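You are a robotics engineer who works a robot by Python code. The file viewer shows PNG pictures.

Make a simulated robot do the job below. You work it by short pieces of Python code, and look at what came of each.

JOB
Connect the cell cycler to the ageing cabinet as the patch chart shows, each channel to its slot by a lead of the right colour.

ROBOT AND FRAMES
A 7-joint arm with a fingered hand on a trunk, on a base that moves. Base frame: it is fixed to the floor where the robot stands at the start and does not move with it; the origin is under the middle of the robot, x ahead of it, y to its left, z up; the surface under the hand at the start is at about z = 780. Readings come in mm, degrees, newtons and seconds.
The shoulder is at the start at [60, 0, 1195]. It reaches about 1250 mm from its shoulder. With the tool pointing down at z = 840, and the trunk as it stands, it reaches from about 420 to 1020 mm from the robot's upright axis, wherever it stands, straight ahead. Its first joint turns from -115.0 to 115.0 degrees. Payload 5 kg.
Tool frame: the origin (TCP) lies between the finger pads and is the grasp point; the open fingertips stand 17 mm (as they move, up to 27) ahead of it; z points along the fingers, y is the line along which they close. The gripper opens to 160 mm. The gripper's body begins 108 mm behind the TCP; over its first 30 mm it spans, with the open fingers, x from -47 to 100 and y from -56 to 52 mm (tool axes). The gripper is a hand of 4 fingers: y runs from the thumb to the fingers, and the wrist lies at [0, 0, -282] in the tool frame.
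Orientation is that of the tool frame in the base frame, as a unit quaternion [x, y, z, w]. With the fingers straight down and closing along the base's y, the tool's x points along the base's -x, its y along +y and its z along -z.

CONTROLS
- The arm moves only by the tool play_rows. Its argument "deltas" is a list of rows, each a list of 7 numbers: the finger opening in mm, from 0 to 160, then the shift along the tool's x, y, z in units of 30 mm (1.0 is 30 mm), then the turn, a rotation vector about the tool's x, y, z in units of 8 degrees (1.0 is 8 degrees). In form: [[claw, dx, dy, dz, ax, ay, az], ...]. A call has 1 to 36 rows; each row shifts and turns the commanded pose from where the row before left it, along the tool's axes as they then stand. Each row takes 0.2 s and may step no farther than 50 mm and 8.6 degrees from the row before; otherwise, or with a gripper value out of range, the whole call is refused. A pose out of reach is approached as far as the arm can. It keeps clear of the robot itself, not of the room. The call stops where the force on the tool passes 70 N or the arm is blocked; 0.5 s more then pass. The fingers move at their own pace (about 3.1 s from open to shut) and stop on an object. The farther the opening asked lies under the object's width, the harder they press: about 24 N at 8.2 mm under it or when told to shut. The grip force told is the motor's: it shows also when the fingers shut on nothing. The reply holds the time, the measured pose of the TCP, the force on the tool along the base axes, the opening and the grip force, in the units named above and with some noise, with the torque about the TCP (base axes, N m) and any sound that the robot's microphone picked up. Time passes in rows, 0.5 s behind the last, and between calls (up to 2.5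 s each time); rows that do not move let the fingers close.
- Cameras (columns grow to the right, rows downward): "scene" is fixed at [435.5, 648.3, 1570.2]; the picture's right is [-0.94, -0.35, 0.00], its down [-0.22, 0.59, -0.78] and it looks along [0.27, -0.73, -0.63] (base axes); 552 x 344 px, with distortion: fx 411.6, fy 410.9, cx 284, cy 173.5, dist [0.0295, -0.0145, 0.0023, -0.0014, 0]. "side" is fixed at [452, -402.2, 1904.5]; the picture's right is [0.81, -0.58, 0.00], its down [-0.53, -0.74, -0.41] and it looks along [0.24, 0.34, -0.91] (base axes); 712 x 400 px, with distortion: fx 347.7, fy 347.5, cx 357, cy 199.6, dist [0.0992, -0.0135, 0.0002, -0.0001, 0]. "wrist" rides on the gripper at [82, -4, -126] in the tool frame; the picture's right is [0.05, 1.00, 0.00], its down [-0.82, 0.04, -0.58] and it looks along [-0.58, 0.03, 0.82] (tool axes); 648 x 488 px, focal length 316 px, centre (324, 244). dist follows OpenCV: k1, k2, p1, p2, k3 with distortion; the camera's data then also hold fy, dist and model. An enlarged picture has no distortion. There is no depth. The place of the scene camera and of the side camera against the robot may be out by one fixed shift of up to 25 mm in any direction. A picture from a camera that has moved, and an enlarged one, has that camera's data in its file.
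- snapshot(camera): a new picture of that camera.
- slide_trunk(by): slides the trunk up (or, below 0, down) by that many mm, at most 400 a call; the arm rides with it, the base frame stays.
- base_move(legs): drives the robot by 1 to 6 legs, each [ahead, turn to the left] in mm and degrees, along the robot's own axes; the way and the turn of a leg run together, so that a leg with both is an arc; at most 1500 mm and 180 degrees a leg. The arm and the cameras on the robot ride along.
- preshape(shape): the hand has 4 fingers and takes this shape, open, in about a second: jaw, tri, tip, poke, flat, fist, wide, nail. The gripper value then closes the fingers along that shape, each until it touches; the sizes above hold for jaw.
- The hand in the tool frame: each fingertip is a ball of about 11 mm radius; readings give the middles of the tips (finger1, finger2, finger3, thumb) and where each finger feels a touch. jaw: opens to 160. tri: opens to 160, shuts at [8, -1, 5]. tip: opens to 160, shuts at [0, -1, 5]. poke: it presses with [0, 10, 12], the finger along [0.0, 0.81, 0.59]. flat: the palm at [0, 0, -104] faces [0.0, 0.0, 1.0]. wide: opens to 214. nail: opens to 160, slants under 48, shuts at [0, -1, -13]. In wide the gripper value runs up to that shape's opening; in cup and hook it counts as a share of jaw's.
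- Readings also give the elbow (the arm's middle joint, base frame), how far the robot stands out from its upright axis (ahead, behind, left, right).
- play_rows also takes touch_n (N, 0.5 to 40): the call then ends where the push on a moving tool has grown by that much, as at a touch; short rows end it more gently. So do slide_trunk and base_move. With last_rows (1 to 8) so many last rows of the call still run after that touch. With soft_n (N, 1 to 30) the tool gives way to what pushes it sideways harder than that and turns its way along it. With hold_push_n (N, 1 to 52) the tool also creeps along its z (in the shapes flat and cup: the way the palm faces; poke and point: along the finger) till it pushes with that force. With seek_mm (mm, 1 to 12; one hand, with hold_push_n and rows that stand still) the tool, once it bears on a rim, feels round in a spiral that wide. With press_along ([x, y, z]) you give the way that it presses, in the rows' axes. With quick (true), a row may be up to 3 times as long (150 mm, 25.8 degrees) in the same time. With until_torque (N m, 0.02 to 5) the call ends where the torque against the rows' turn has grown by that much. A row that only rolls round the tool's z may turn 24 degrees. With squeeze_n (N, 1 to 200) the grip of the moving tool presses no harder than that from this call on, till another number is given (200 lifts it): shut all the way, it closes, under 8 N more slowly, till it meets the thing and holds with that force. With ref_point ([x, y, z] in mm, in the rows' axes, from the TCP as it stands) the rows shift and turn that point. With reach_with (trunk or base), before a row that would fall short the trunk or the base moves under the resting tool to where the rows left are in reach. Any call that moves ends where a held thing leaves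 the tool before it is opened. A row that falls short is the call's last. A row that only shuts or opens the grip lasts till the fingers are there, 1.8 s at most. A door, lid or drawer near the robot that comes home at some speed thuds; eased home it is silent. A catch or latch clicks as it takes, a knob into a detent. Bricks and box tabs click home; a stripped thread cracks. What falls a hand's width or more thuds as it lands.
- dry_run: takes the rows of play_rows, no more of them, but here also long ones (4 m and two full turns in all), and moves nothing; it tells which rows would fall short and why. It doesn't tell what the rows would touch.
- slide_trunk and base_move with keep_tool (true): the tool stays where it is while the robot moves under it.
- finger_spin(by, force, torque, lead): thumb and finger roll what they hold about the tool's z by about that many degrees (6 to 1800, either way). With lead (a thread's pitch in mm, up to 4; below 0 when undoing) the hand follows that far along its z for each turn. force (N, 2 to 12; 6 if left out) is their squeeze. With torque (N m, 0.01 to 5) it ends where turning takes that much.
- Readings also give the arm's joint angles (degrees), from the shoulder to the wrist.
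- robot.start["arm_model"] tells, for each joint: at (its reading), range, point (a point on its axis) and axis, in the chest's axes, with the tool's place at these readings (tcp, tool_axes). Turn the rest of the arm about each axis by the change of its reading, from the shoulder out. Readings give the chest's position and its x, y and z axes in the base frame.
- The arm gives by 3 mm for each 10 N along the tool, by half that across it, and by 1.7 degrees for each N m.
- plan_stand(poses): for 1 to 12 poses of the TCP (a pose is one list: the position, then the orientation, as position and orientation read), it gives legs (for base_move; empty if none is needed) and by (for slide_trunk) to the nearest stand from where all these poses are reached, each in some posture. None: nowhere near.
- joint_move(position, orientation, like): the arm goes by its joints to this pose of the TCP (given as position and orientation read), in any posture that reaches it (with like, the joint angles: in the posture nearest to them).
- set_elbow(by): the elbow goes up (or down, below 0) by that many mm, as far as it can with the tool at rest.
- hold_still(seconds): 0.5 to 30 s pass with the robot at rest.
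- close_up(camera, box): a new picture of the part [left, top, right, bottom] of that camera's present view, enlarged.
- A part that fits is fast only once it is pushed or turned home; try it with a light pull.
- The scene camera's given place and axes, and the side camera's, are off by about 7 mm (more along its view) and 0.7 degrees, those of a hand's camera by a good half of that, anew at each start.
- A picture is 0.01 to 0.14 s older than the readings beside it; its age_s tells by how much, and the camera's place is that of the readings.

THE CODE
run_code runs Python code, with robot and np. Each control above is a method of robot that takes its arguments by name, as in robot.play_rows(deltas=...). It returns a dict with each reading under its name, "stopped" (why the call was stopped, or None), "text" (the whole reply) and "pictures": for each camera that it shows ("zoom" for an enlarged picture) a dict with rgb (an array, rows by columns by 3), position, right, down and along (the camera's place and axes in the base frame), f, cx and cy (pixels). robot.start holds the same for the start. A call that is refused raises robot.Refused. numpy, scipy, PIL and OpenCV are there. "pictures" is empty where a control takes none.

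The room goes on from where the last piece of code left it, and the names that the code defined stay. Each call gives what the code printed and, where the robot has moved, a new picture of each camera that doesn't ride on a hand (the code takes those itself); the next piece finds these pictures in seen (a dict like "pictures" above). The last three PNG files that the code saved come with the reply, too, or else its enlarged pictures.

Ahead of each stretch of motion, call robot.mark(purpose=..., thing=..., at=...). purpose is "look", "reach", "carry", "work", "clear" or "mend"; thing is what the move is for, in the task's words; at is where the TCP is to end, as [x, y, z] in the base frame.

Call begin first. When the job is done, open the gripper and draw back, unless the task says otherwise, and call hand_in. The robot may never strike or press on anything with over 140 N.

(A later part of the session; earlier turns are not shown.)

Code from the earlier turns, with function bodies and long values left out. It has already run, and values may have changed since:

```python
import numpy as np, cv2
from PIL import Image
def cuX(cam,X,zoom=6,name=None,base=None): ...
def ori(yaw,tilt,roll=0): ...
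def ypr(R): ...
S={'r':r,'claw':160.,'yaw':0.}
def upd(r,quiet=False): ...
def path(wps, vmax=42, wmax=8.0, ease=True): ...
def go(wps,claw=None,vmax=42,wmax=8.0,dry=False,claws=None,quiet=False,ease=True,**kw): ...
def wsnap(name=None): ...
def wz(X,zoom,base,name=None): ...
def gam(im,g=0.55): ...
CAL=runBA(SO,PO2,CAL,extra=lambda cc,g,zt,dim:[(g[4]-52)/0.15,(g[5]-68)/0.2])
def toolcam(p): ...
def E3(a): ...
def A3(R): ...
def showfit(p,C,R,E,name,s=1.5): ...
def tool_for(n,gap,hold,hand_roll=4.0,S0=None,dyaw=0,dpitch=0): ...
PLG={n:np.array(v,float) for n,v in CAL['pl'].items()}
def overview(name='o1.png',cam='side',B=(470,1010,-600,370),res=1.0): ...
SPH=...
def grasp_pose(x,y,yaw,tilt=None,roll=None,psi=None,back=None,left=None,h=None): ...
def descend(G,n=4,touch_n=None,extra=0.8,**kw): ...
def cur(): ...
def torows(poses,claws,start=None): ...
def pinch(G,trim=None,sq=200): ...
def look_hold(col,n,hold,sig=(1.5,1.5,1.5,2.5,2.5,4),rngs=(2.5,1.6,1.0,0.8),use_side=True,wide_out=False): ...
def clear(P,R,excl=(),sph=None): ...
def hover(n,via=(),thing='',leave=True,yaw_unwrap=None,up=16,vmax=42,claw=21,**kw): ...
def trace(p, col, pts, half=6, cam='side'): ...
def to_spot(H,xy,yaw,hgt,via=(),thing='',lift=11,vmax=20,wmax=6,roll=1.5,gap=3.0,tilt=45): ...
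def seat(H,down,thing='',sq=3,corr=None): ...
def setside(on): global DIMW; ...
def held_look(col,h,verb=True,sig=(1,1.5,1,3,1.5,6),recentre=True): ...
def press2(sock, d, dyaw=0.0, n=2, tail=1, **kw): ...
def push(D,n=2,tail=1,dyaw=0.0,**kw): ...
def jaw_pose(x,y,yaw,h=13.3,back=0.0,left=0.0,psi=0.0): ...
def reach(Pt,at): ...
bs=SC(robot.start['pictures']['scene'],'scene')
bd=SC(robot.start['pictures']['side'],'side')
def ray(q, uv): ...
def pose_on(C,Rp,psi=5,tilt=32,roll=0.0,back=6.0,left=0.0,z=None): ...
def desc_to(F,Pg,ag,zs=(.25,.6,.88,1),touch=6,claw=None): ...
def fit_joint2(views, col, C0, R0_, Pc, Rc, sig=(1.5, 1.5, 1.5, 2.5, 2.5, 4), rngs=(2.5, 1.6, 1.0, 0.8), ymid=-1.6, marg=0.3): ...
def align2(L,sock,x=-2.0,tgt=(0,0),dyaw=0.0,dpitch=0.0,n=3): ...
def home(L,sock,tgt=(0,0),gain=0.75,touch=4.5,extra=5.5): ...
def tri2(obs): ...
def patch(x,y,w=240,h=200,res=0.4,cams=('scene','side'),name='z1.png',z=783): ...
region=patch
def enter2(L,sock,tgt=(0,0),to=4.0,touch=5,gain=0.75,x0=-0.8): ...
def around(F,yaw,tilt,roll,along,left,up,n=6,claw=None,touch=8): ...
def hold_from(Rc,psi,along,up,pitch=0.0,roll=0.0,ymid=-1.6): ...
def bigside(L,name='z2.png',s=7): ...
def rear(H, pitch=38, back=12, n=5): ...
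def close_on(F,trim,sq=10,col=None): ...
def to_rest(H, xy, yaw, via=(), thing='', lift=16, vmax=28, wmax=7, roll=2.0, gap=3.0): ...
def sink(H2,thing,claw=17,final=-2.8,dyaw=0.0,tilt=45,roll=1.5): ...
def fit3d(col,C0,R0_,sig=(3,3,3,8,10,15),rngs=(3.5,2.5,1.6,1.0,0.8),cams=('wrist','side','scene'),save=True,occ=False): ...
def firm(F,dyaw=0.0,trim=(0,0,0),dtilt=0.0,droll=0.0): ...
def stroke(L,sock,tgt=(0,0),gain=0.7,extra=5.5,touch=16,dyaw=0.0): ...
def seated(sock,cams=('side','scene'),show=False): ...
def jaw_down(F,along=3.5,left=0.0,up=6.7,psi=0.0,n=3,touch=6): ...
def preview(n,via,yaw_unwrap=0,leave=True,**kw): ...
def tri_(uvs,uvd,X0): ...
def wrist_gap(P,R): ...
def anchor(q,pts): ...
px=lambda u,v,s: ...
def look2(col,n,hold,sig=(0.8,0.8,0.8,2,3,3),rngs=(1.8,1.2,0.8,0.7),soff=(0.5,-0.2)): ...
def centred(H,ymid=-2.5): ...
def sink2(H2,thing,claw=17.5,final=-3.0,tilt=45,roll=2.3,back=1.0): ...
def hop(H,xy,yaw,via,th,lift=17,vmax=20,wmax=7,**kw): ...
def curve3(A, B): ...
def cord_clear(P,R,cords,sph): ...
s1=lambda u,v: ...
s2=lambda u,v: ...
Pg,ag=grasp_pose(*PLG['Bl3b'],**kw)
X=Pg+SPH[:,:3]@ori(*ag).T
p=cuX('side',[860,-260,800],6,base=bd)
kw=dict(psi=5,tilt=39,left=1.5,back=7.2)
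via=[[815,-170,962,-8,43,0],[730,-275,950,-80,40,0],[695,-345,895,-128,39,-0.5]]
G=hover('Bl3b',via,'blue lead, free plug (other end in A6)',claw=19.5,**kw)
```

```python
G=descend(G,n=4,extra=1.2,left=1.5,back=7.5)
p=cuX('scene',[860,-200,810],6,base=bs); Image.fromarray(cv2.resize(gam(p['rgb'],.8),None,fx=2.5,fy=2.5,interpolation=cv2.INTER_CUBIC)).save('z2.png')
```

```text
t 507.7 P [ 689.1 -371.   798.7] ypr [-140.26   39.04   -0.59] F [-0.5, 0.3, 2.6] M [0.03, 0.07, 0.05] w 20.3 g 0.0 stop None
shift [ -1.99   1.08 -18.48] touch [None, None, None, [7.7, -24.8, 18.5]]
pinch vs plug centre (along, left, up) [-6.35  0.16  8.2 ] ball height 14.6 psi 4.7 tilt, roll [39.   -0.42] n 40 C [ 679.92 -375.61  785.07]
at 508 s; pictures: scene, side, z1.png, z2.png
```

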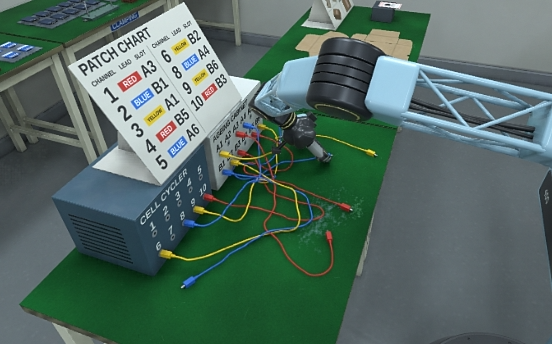

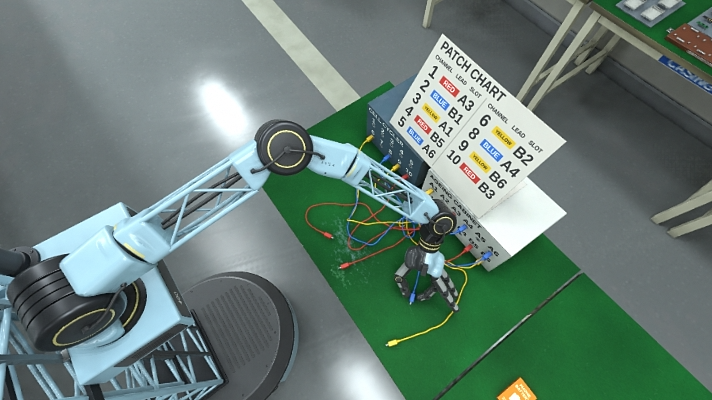

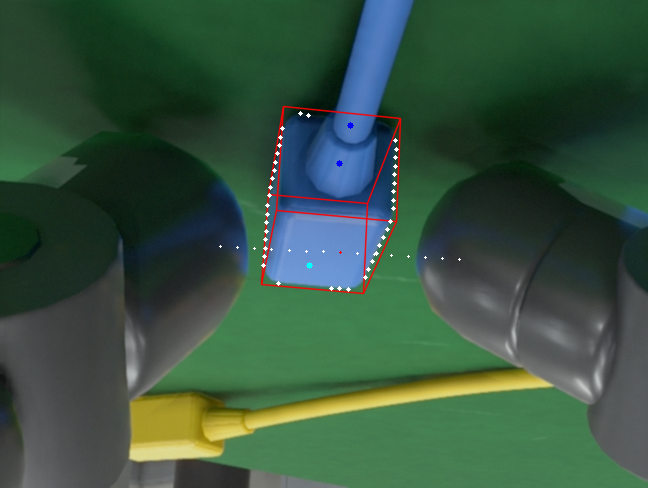

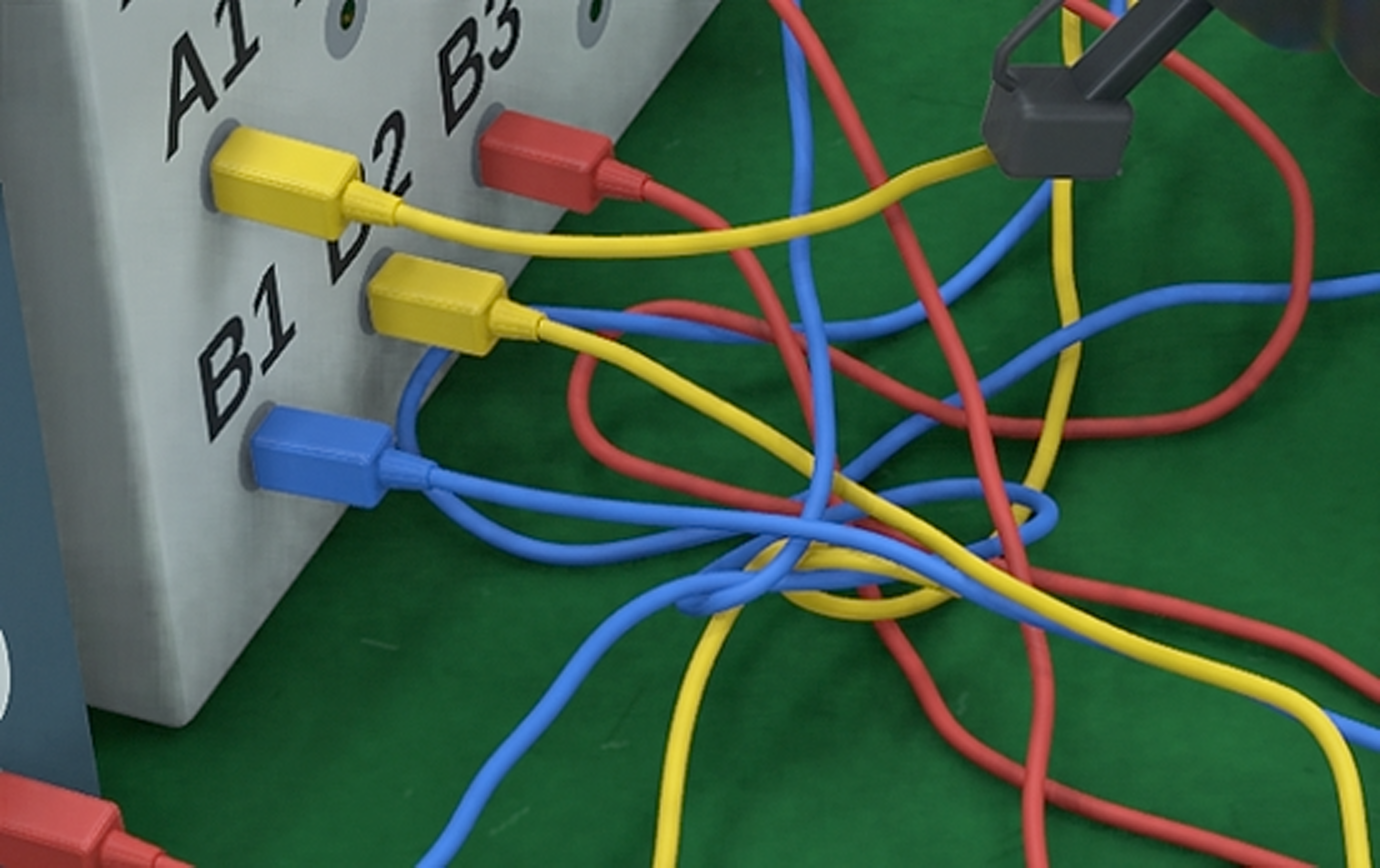

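```python
H=pinch(G,(-0.5,1.1,0),sq=10)
```

```text
t 509.5 P [ 691.2 -372.9  799.1] ypr [-140.11   38.63   -0.37] F [1.7, 0.0, 4.3] M [-0.26, -0.34, 0.04] w 8.9 g 9.8 stop None
[[30.0, 120.2, -11.3], [0.1, 10.5, 6.2], [-30.9, 105.8, -0.1], [-0.1, -19.5, 3.8]] [[36.2, 119.6, -5.5], [1.0, 3.1, 6.0], None, [2.1, -10.3, 6.6]]
held: pinch vs plug [-6.73  3.88  7.46] plug ypr [-145.51   -0.62   15.77] psi 5.4 edge offsets thumb/finger 2.97 -0.78 n 26
at 509 s; pictures: scene, side, z1.png
```

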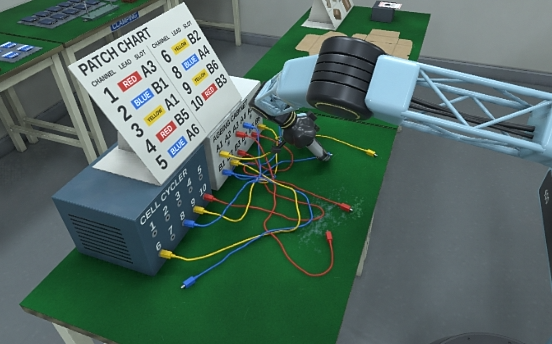

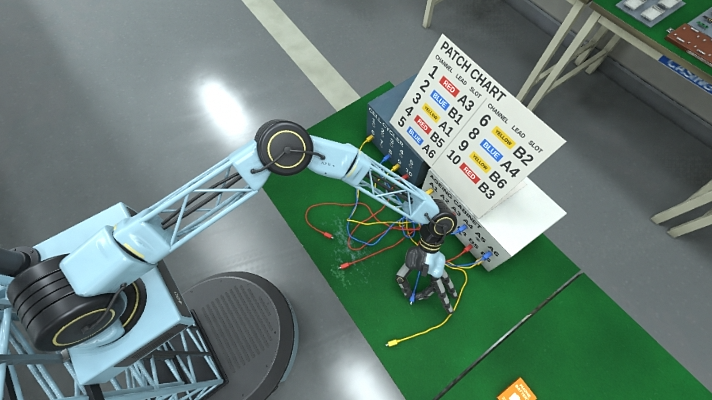

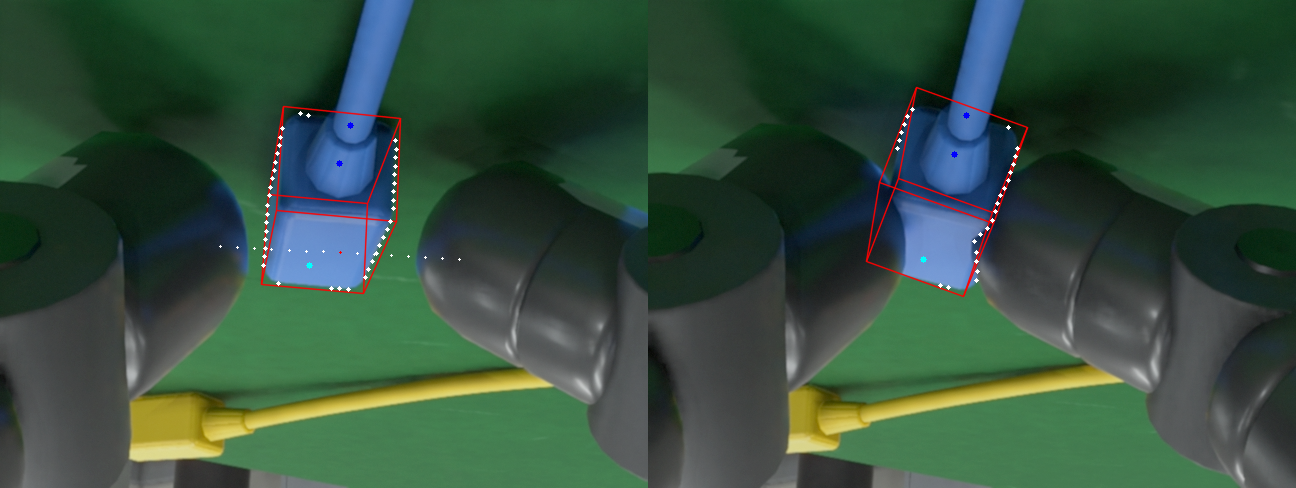

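```python
P,R,a=cur()
via=[[625,-405,826,-141.5,38.8,1.0]]
Hc=centred(H); H2=to_rest(Hc,(549.9,-441.8),-148,via,'blue lead plug for channel 5',lift=17,vmax=20,wmax=7)
if H2:
    H2['hold0']=Hc['hold']; Image.fromarray(np.hstack([H2['im'],H2['raw']])).save('z2.png')
```

```text
t 512.2 P [ 552.5 -442.   816.2] ypr [-142.17   37.72    2.47] F [-1.0, 0.3, 0.3] M [0.02, -0.07, -0.01] w 8.9 g 4.4 stop None
11 [ 554.54 -440.81  813.92] [[29.2, 100.6, 1.2], [-0.4, 12.2, 5.4], [-30.2, 106.9, -0.6], [-0.1, -19.5, 3.8]] [None, [1.7, 3.6, 6.9], None, [2.1, -9.3, 7.0]]
held: pinch vs plug [-6.93  2.12  8.03] plug ypr [-148.34    0.62    9.77] psi 6.1 edge offsets thumb/finger 2.54 0.81 n 21
pinch point [ 546.69 -442.99  802.64] error [-3.21 -1.19]
at 512 s; pictures: scene, side, z2.png
```

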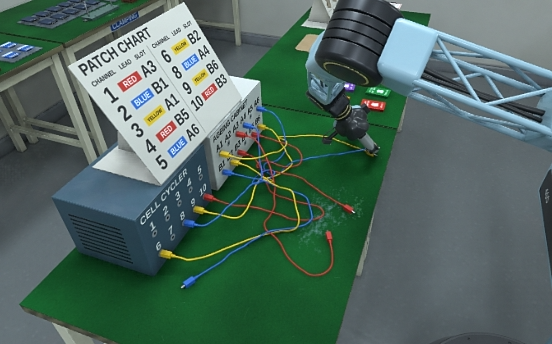

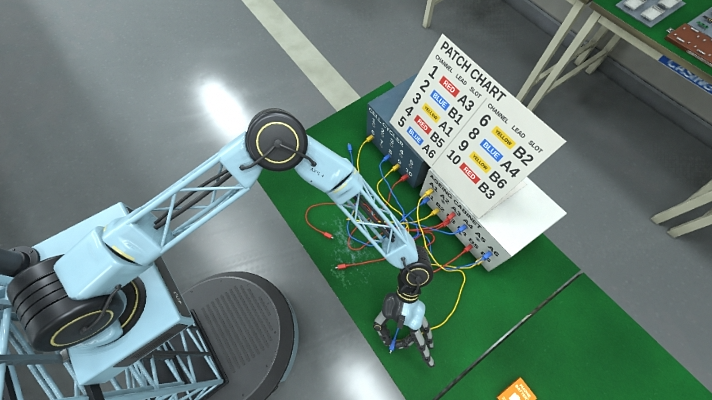

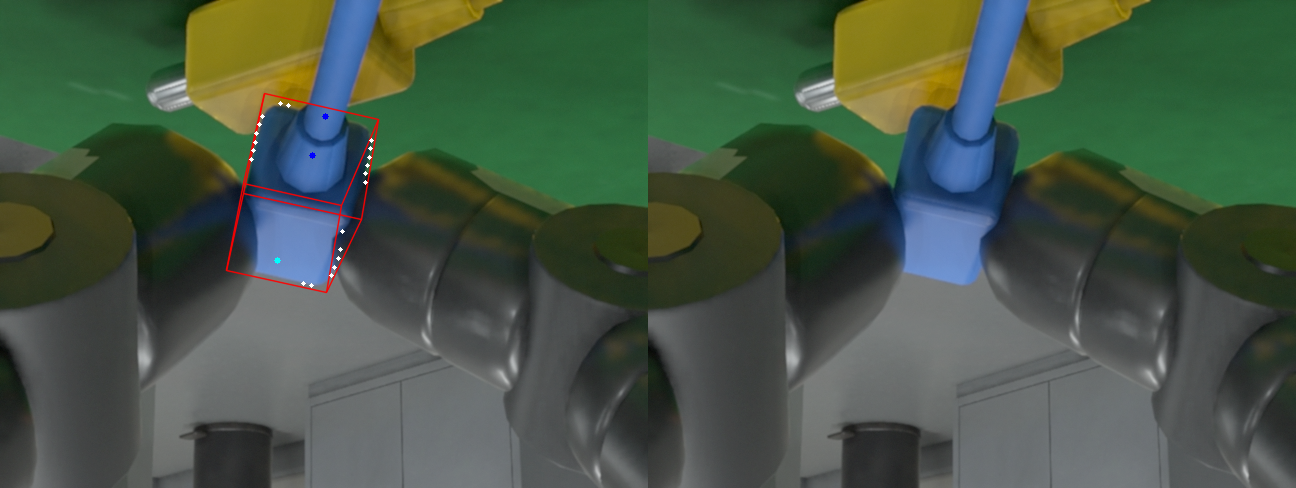

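```python
H2['hold0']=H2['hold']
F=sink2(H2,'blue lead plug for channel 5',claw=19,back=0.3,final=-2.6)
```

```text
error [1.98 1.37] height over rest 3.9836867642051175
t 513.4 P [ 556.6 -438.4  806.6] ypr [-142.43   44.64    2.46] F [0.3, 0.7, 2.3] M [0.04, -0.15, 0.11] w 17.6 g 0.1 stop None
[[29.6, 102.7, 0.9], [0.6, 18.3, 8.0], [-29.9, 105.8, 0.4], [0.1, -24.1, 3.7]] [[36.6, 101.1, 6.9], None, None, None]
C [ 546.07 -442.33  797.44] ypr [-149.72   -0.49    2.23] edges [26] fit [-2.93 -1.62 -2.   -1.47 -0.49  2.23]
pinch vs plug [-6.68  0.3   5.  ] psi 7.5
at 514 s; pictures: scene, side, z1.png
```

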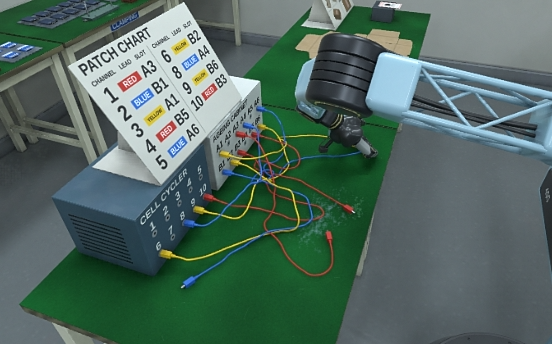

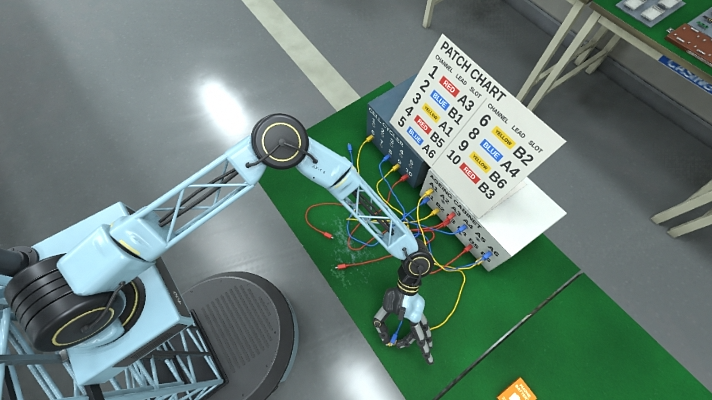

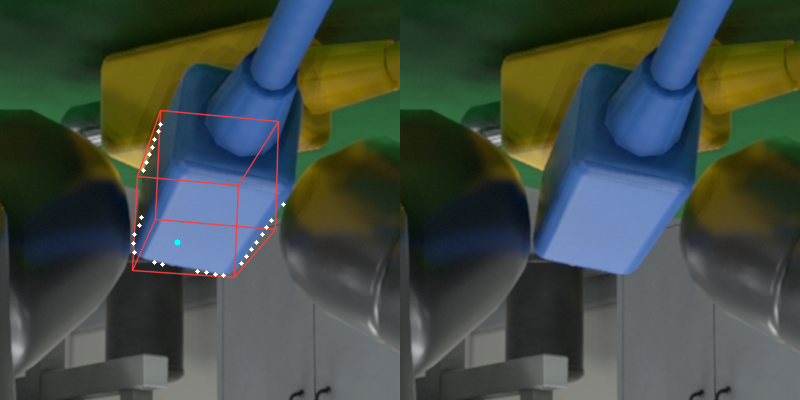

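```python
C0=F['C']+F['Rp']@[-7,2,0]; C0[2]=CAL['zt']+18.3
F2=fit3d('B',C0,E3([-160,0,0]),sig=(4,3,1.5,10,5,5),occ=False,cams=('wrist','side'))
pin=F2['Pc']+F2['Rc']@[0,-1.2,5]; print(F2['Rp'].T@(pin-F2['C']),(ypr(F2['Rc'])[0]-A3(F2['Rp'])[0]+180)%360-180)
```

```text
C [ 558.15 -435.14  798.43] ypr [-153.75  -11.53    7.03] edges [40, 55] fit [ -6.56  -3.34  -1.     6.25 -11.53   7.03]
[8.09 1.44 2.55] 11.505754560350567
at 514 s; pictures: z1.png
```

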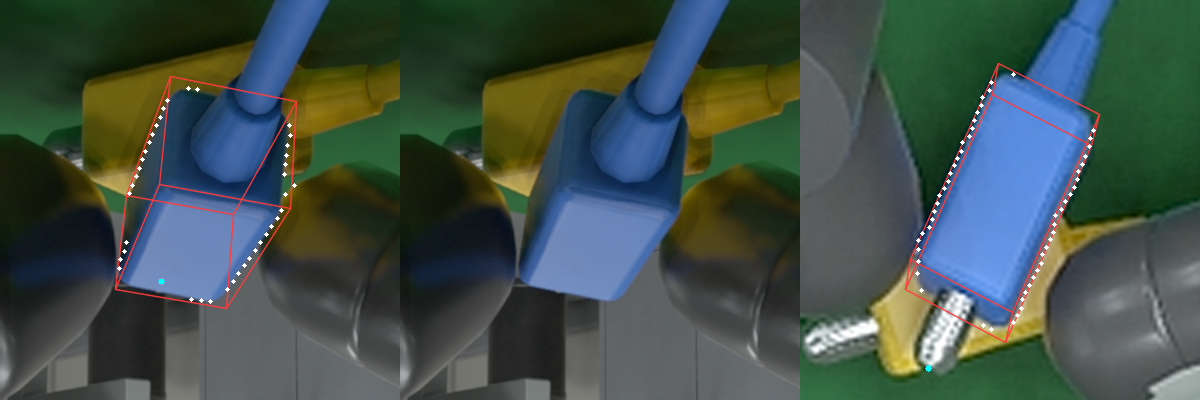

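```python
for T in (44,40,36):
    Rn=F2['Rp']@ori(7.5,T,-1.0); pin=F2['C']+F2['Rp']@[-6,1.0,3.0]; Pn=pin-Rn@[0,-1.2,5]
    sp=np.vstack([SPH[:6],[[29.6,102.7,0.9,11],[36.6,101,7,0.5],[7.7,-24.8,18.5,0.5]],SPH[10:]])
    X=Pn+sp[:,:3]@Rn.T; print(T,Pn,ypr(Rn),(X[:,2]-sp[:,3]-781).round(1)); print(clear(Pn,Rn,['Bl3b']), X[-1], Pn+Rn@[0,0,-282])
    print(robot.dry_run(deltas=torows([(Pn,Rn)],[19],(F2['Pc'],F2['Rc'])))['text'][:100])
```

```text
44 [ 568.23 -431.26  803.12] [-145.17   56.39    4.35] [ 5.2 14.2 29.   9.4 18.8 37.4 -6.2 -5.   3.1 10.4 60.2 23.3 73.1 -1.4]
[(5.7, 'Y3b', 3), (150.0, 'R3a', 2), (187.4, 'B5', 14)] [ 688.12 -343.29  799.58] [ 754.25 -287.42  958.79]
every row is in reach
fingertips at the last pose, as now bent (base frame): [[640.0, -507.0, 784.0]
40 [ 568.05 -431.36  803.4 ] [-145.17   52.39    4.35] [ 5.2 15.7 32.5  9.3 20.  40.5 -4.7 -3.6  2.7 14.  61.4 28.5 75.9  9.2]
[(5.7, 'Y3b', 3), (152.1, 'R3a', 2), (187.4, 'B5', 14)] [ 687.38 -342.82  810.21] [ 743.97 -293.07  975.03]
every row is in reach
fingertips at the last pose, as now bent (base frame): [[641.0, -506.0, 786.0]
36 [ 567.86 -431.47  803.67] [-145.17   48.39    4.35] [ 5.3 17.1 35.9  9.3 21.1 43.5 -3.2 -2.1  2.3 17.5 62.2 33.7 78.4 19.8]
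[(5.7, 'Y3b', 3), (154.5, 'R3a', 2), (188.6, 'B5', 14)] [ 686.04 -342.78  820.79] [ 732.81 -299.4   990.41]
every row is in reach
fingertips at the last pose, as now bent (base frame): [[642.0, -505.0, 787.0]
at 514 s; pictures: scene, side
```

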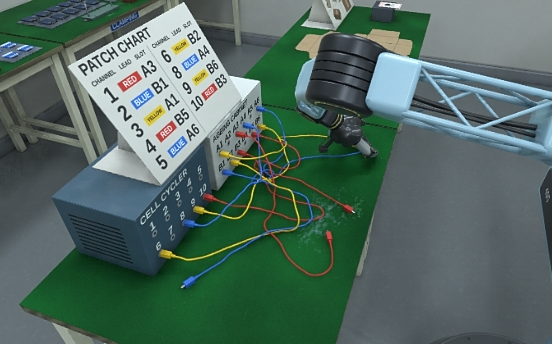

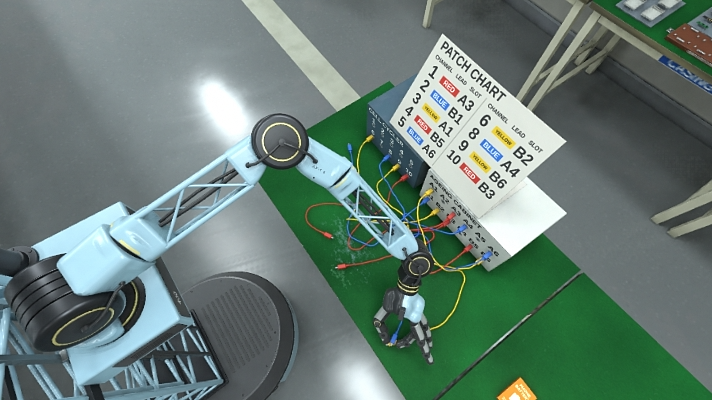

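```python
Rn=F2['Rp']@ori(7.5,36,0.5); an=ypr(Rn); an[0]-=360*round((an[0]+145)/360); print(an)
pin=F2['C']+F2['Rp']@[-6,1.3,3.2]; Pn=pin-Rn@[0,-1.2,5]
robot.mark(purpose='mend',thing='blue lead plug for channel 5',at=[float(x) for x in Pn])
Pc,Rc=F2['Pc'],F2['Rc']; p0=Pc+Rc@[0,-1.2,5]; a0=ypr(Rc); a0[0]-=360*round((a0[0]+145)/360); ps=[]
for k in (0.3,0.7,1.0):
    R=ori(*(a0+(an-a0)*min(1,k*1.4))); ps.append((p0+(pin-p0)*k-R@[0,-1.2,5],R))
r=upd(robot.play_rows(deltas=torows(ps,[19]*3,(Pc,Rc)),touch_n=8)); print(r['fingertips'],r.get('touch'))
F=fit3d('B',F2['C'],F2['Rp'],sig=(2,2,1.5,5,5,5),occ=False,cams=('wrist','side'))
pin=F['Pc']+F['Rc']@[0,-1.2,5]; print(F['Rp'].T@(pin-F['C']),ypr(F['Rp'].T@F['Rc']))
```

```text
[-144.85   48.41    5.81]
t 514.9 P [ 567.1 -429.8  803.6] ypr [-145.35   48.35    5.68] F [-0.1, -0.6, 0.8] M [-0.04, -0.04, 0.02] w 15.1 g 0.2 stop None
[[29.6, 102.7, 0.9], [0.0, 16.7, 7.6], [-29.9, 105.8, 0.4], [0.0, -21.5, 3.8]] [[38.4, 101.5, 8.4], None, None, None]
C [ 552.1  -437.39  796.99] ypr [-159.06  -16.39    8.16] edges [37, 40] fit [ 6.   -0.99 -2.59 -4.48 -5.49  0.06]
[-11.51  -1.43   6.33] [11.6  30.56  1.29]
at 515 s; pictures: scene, side, z1.png
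```

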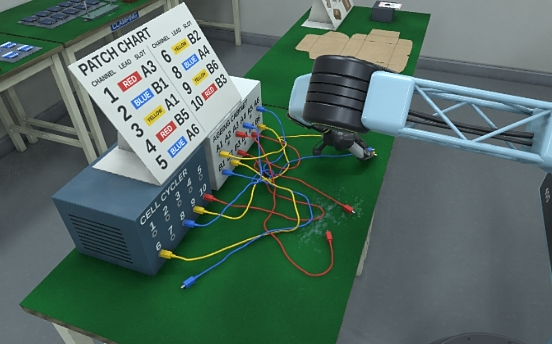

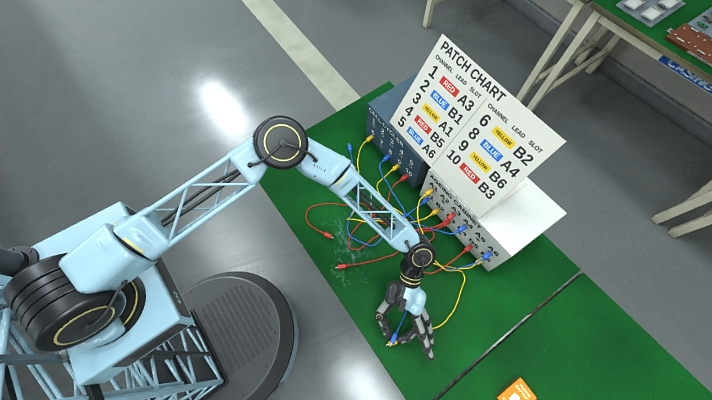

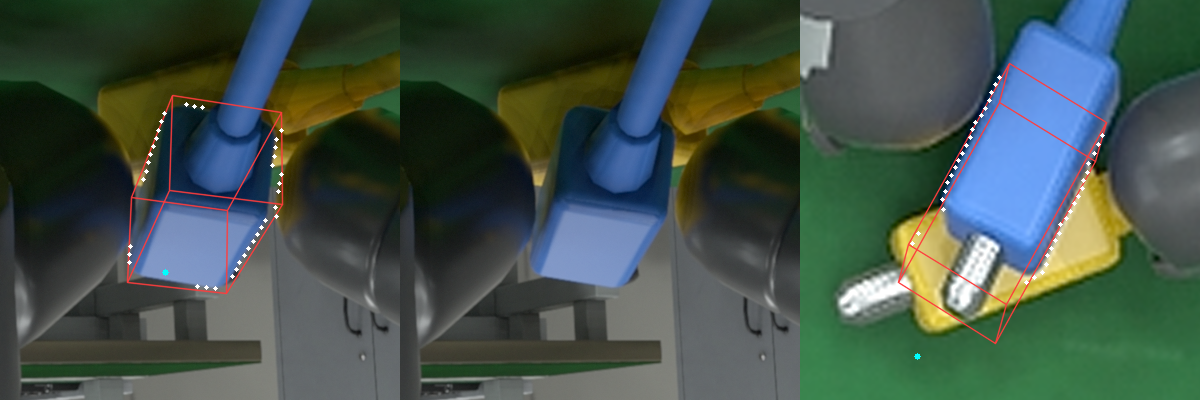

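```python
F=fit3d('B',F2['C'],F2['Rp'],sig=(0.4,1.0,0.8,3,3,4),rngs=(1.6,1.2,1.0,0.8),occ=False,cams=('wrist','side','scene'))
pin=F['Pc']+F['Rc']@[0,-1.2,5]; print(F['Rp'].T@(pin-F['C']),ypr(F['Rp'].T@F['Rc']))
```

```text
C [ 558.47 -434.5   799.69] ypr [-154.43   -9.98    8.32] edges [16, 54, 35] fit [-0.31 -0.26  1.39 -0.86  1.46  1.15]
[-5.86 -1.09  0.96] [ 8.07 37.23 -1.13]
at 515 s; pictures: z1.png
```

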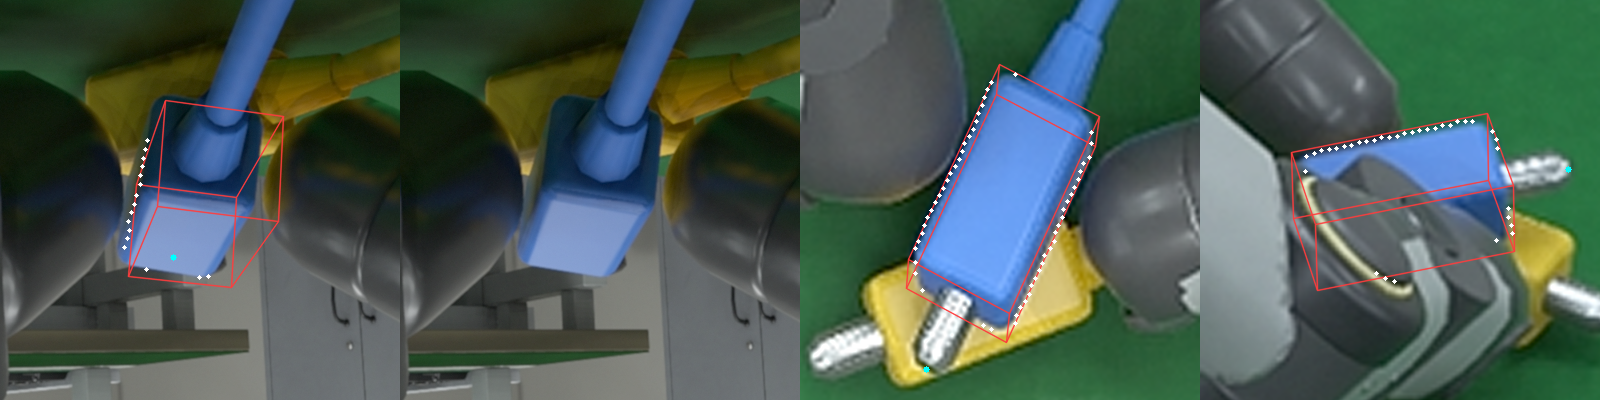

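```python
r=upd(robot.play_rows(deltas=[[0,0,0,0,0,0,0]],squeeze_n=200)); S['claw']=0; print(r['fingertips'],r.get('touch'))
def hold_rel(psi,T,roll,along,up,ymid=-2.0):
    Rt=ori(psi,T,roll); c=Rt@np.array([0,ymid,5.])-np.array([along,0,up],float); return (Rt.T@c,Rt.T)
ft=np.array(r['fingertips']); hold1=hold_rel(6,37,-0.5,-5.0,2.4,ymid=(ft[1,1]+ft[3,1])/2-0.5)
wp=wsnap(); Pc,Rc=toolcam(wp); a1=wz(Pc+Rc@[0,0,8],4,wp); im=showfit(a1,Pc+Rc@hold1[0],Rc@hold1[1],[],None,s=1)
Image.fromarray(np.hstack([im,gam(a1['rgb'],.7)])).save('z1.png')
p=cuX('side',[640,-390,790],3,base=bd); Image.fromarray(p['rgb']).save('z2.png')
overview('z3.png',cam='scene');
```

```text
t 516.5 P [ 567.  -429.5  803.8] ypr [-145.3    48.3     5.54] F [-0.7, -0.8, 0.6] M [0.02, -0.02, 0.02] w 9.7 g 18.1 stop None
[[30.0, 109.9, -3.3], [0.1, 12.8, 6.0], [-31.0, 109.4, -1.5], [0.2, -18.0, 3.2]] [None, [0.5, 4.7, 6.2], None, [-0.9, -7.3, 4.7]]
at 516 s; pictures: scene, side, z1.png, z2.png, z3.png
```

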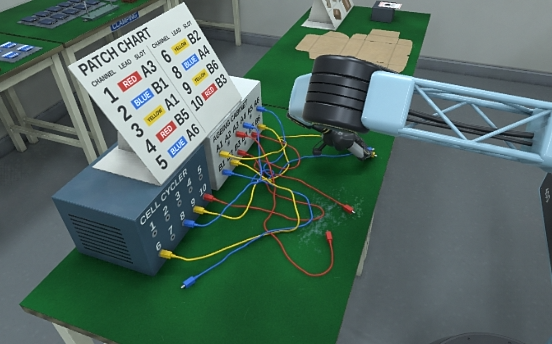

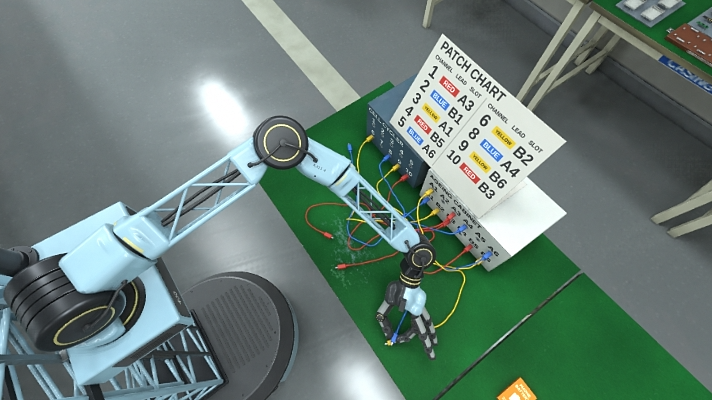

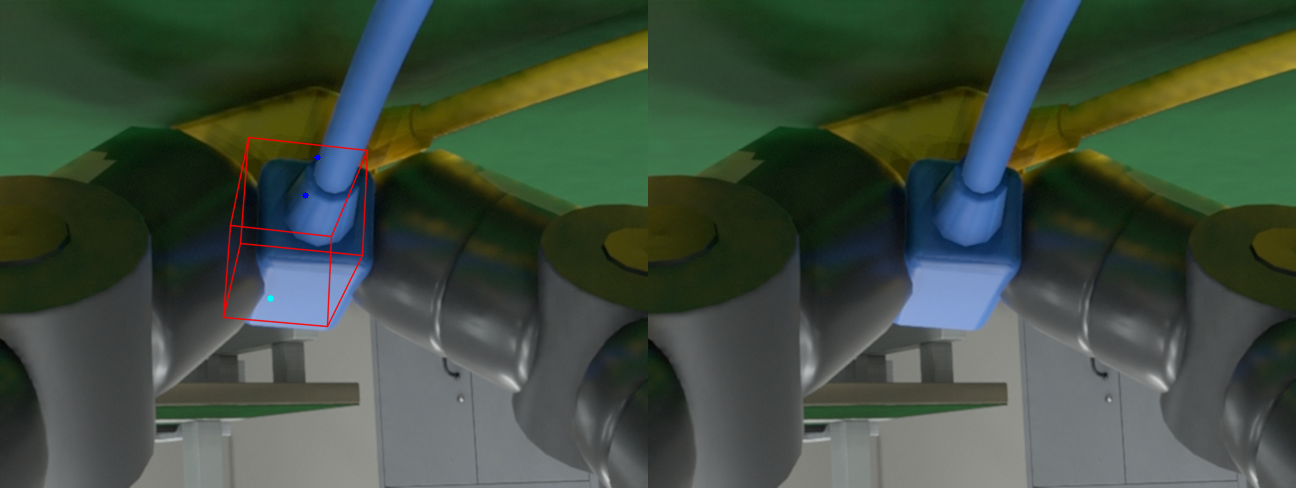

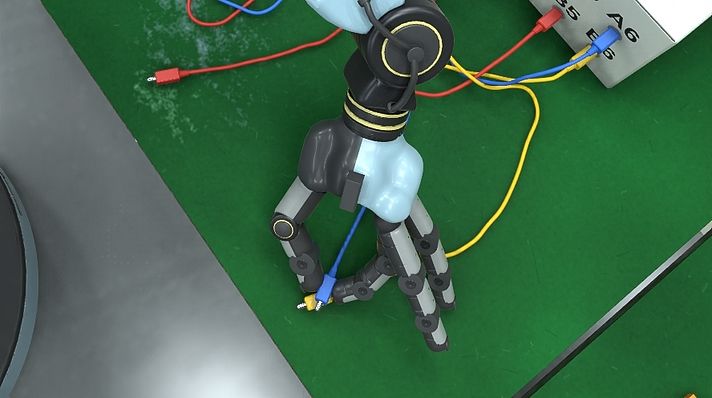

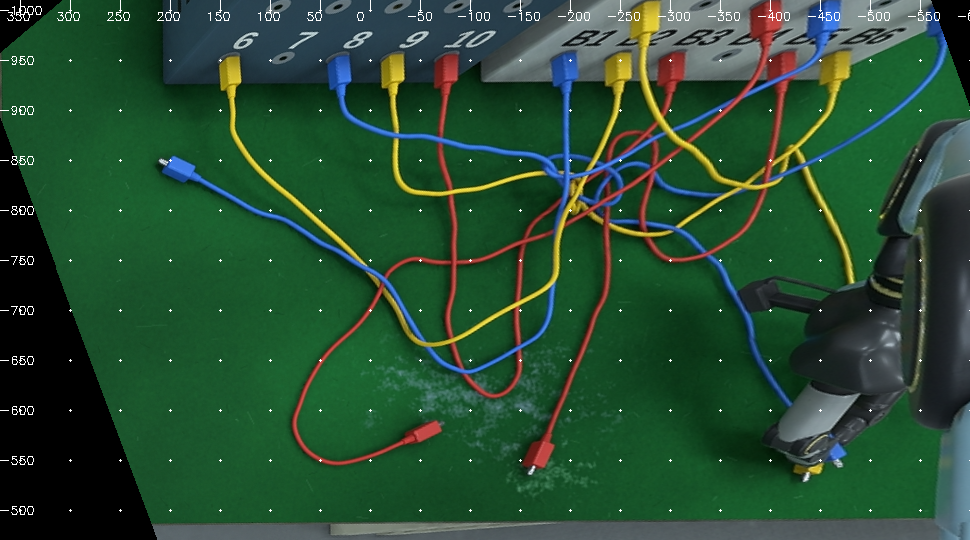

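```python
Hh=held_look('B',hold_rel(6,35,-0.5,-5.0,1.0,ymid=-2.2),recentre=False,sig=(1.2,1.0,1.2,2.5,3,3))
print(ypr(Hh['hold'][1].T)); Image.fromarray(np.hstack([Hh['im'],Hh['raw']])).save('z3.png')
hold1=Hh['hold']
Pt,Rt=tool_for('5',7,hold1,hand_roll=1.0); print(Pt,ypr(Rt),wrist_gap(Pt,Rt))
P,R,a=cur(); at=ypr(Rt)
via=[[615,-408,895,-137,44,3],[715,-345,978,-88,40,1],[795,-235,985,-22,at[1],1],[848,-115,950,at[0]-2,at[1],1]]
wps=[[*(P+[0,0,24]),*a]]+via+[[*(Pt+[-14,0,2]),*at],[*Pt,*at]]
print(go(wps,dry=True,vmax=36,wmax=7)); print([clear(p_,R_,['Bl3b'])[0] for p_,R_ in path(wps,36,7)][2::2])
```

```text
held: pinch vs plug [-5.02  0.51  1.13] plug ypr [-152.67  -10.48    6.53] psi 7.5 edge offsets thumb/finger -5.11 -5.34 n 10
[ 6.3  37.14  0.32]
[890.72 -41.73 895.88] [ 6.7  37.22  1.  ] 260.86001969281966
('every row is in reach\nfingertips at the last pose, as now bent (base frame): [[851.0, 63.0, 883.0], [892.0, -29.0, 892.0], [899.0, 69.0, 918.0], [894.0, -59.0, 893.0]]', 29)
[(71.4, 'Y3b', 0), (131.1, 'Y3b', 0), (96.1, 'A6', 8), (94.6, 'A4', 8), (78.1, 'cabinet', 8), (72.9, 'cabinet', 8), (71.1, 'cabinet', 9), (72.1, 'cabinet', 7), (76.1, 'cabinet', 7), (80.1, 'cabinet', 7), (77.2, 'cycler', 7), (53.1, 'A1', 0), (44.2, 'cycler', 0), (19.4, 'cycler', 0)]
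at 516 s; pictures: scene, side, z3.png
```

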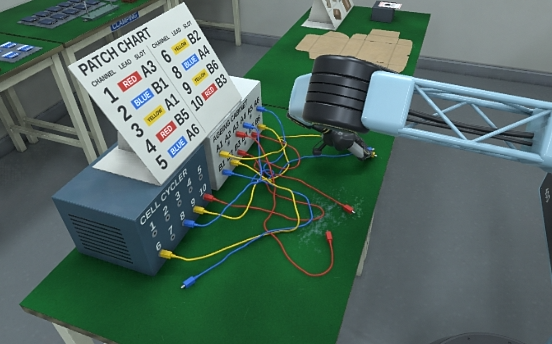

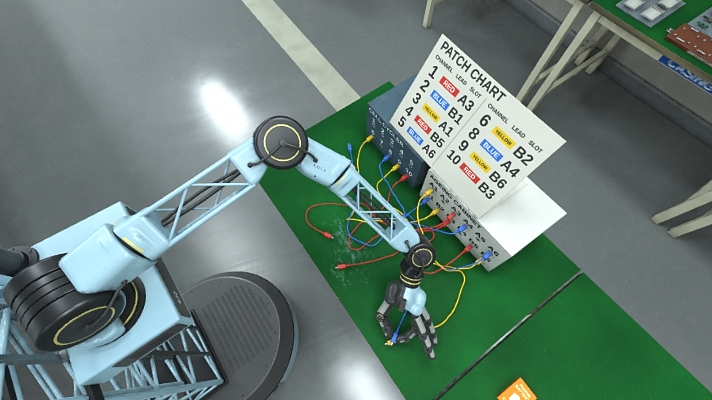

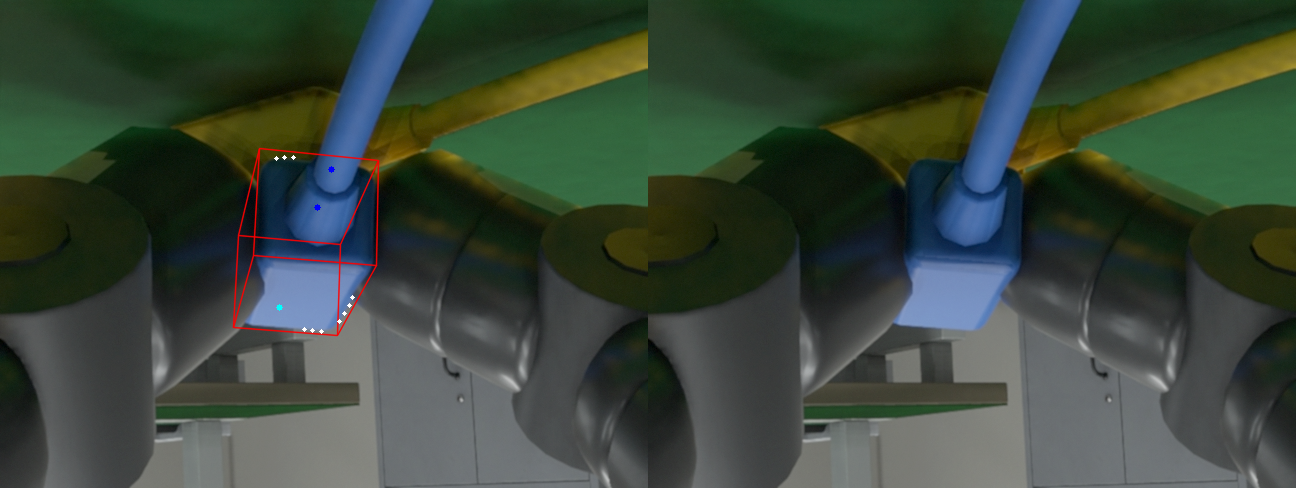

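```python
robot.mark(purpose='carry',thing='blue lead plug to channel 5',at=[float(x) for x in Pt])
r=go(wps[:5],vmax=36,wmax=7,squeeze_n=200); print(r['fingertips'],r.get('touch'))
p=cuX('scene',[820,-220,850],3.5,base=bs); Image.fromarray(cv2.resize(gam(p['rgb'],.8),None,fx=2,fy=2,interpolation=cv2.INTER_CUBIC)).save('z1.png')
p=cuX('side',[830,-270,830],4.5,base=bd); Image.fromarray(cv2.resize(p['rgb'],None,fx=1.6,fy=1.6,interpolation=cv2.INTER_CUBIC)).save('z2.png')
```

```text
t 522.3 P [ 847.4 -116.8  950. ] ypr [ 4.9  37.29  1.25] F [1.2, -0.6, -0.4] M [0.03, 0.01, 0.04] w 9.6 g 23.7 stop None
[[30.2, 94.0, 3.4], [0.1, 12.8, 6.0], [-29.9, 94.6, 4.2], [0.2, -18.0, 3.2]] [None, [0.2, 5.3, 5.3], None, [-0.1, -8.0, 3.3]]
at 523 s; pictures: scene, side, z1.png, z2.png
```

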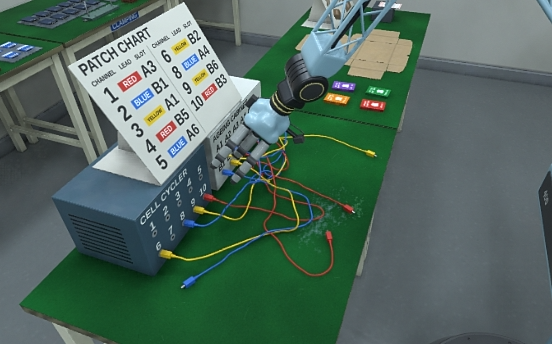

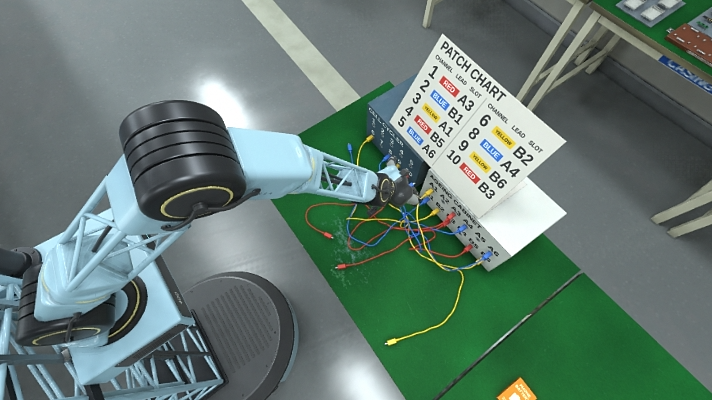

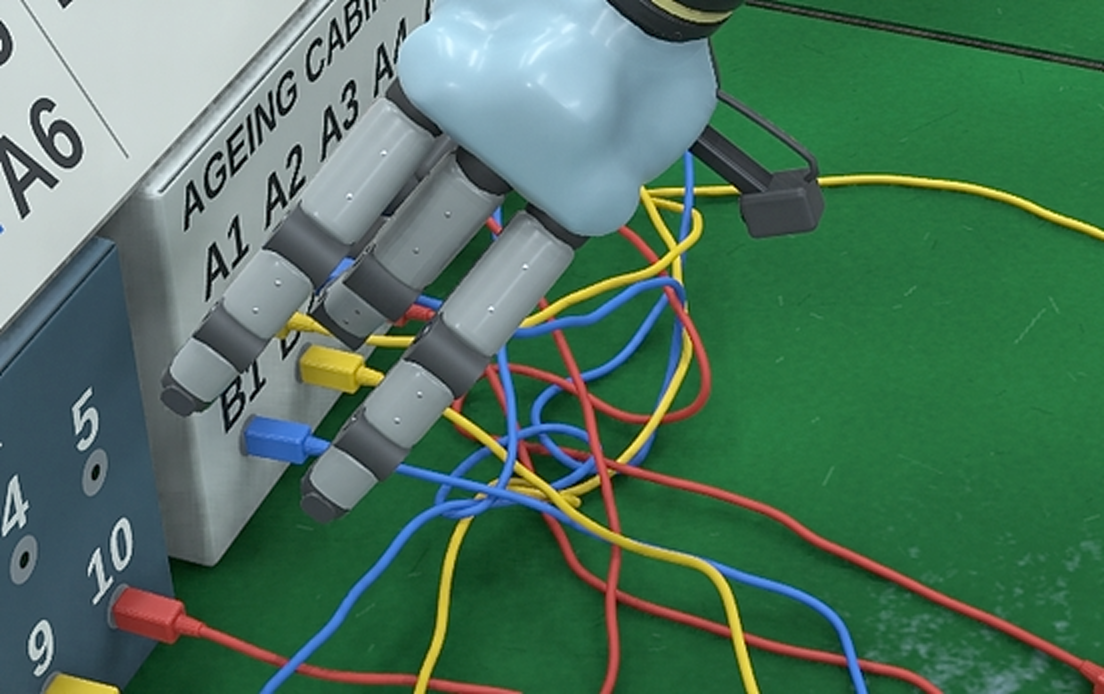

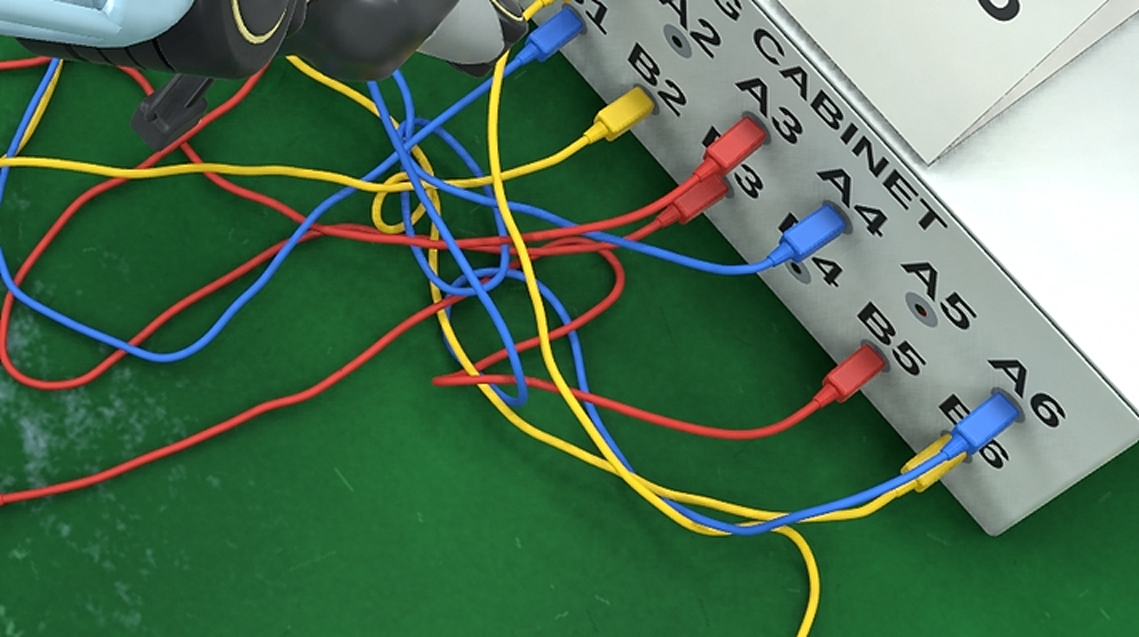

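```python
Pt2=Pt+[0,0,0.3]
r=go([[*(Pt2+[-16,-3,5]),*at],[*Pt2,*at]],vmax=30,wmax=7); print(r['fingertips'],r.get('touch'))
L=look_hold('B','5',hold1,sig=(2,2,2,3,3,4)); bigside(L)
```

```text
t 524.8 P [890.3 -41.3 896. ] ypr [ 6.78 37.2   0.74] F [0.4, -0.4, -0.6] M [-0.01, -0.01, -0.02] w 9.6 g 23.8 stop None
[[30.2, 94.0, 3.4], [0.1, 12.8, 6.0], [-29.9, 94.6, 4.2], [0.2, -18.0, 3.2]] [None, [1.0, 4.7, 4.8], None, [-0.2, -8.0, 4.0]]
sockets ['3'] ['3', '5'] edges [8, 8] fit [-2.94  0.11  1.19  0.67  0.35 -2.95]
plug ypr [ 1.07  0.41 -2.46] hand [ 6.7  37.13  0.81] pinch vs plug [-2.   -0.37 -0.09] TIP-SOCKET [-9.48  0.19  1.37] sd 0.62 0.27
at 525 s; pictures: scene, side, z1.png, z2.png
```

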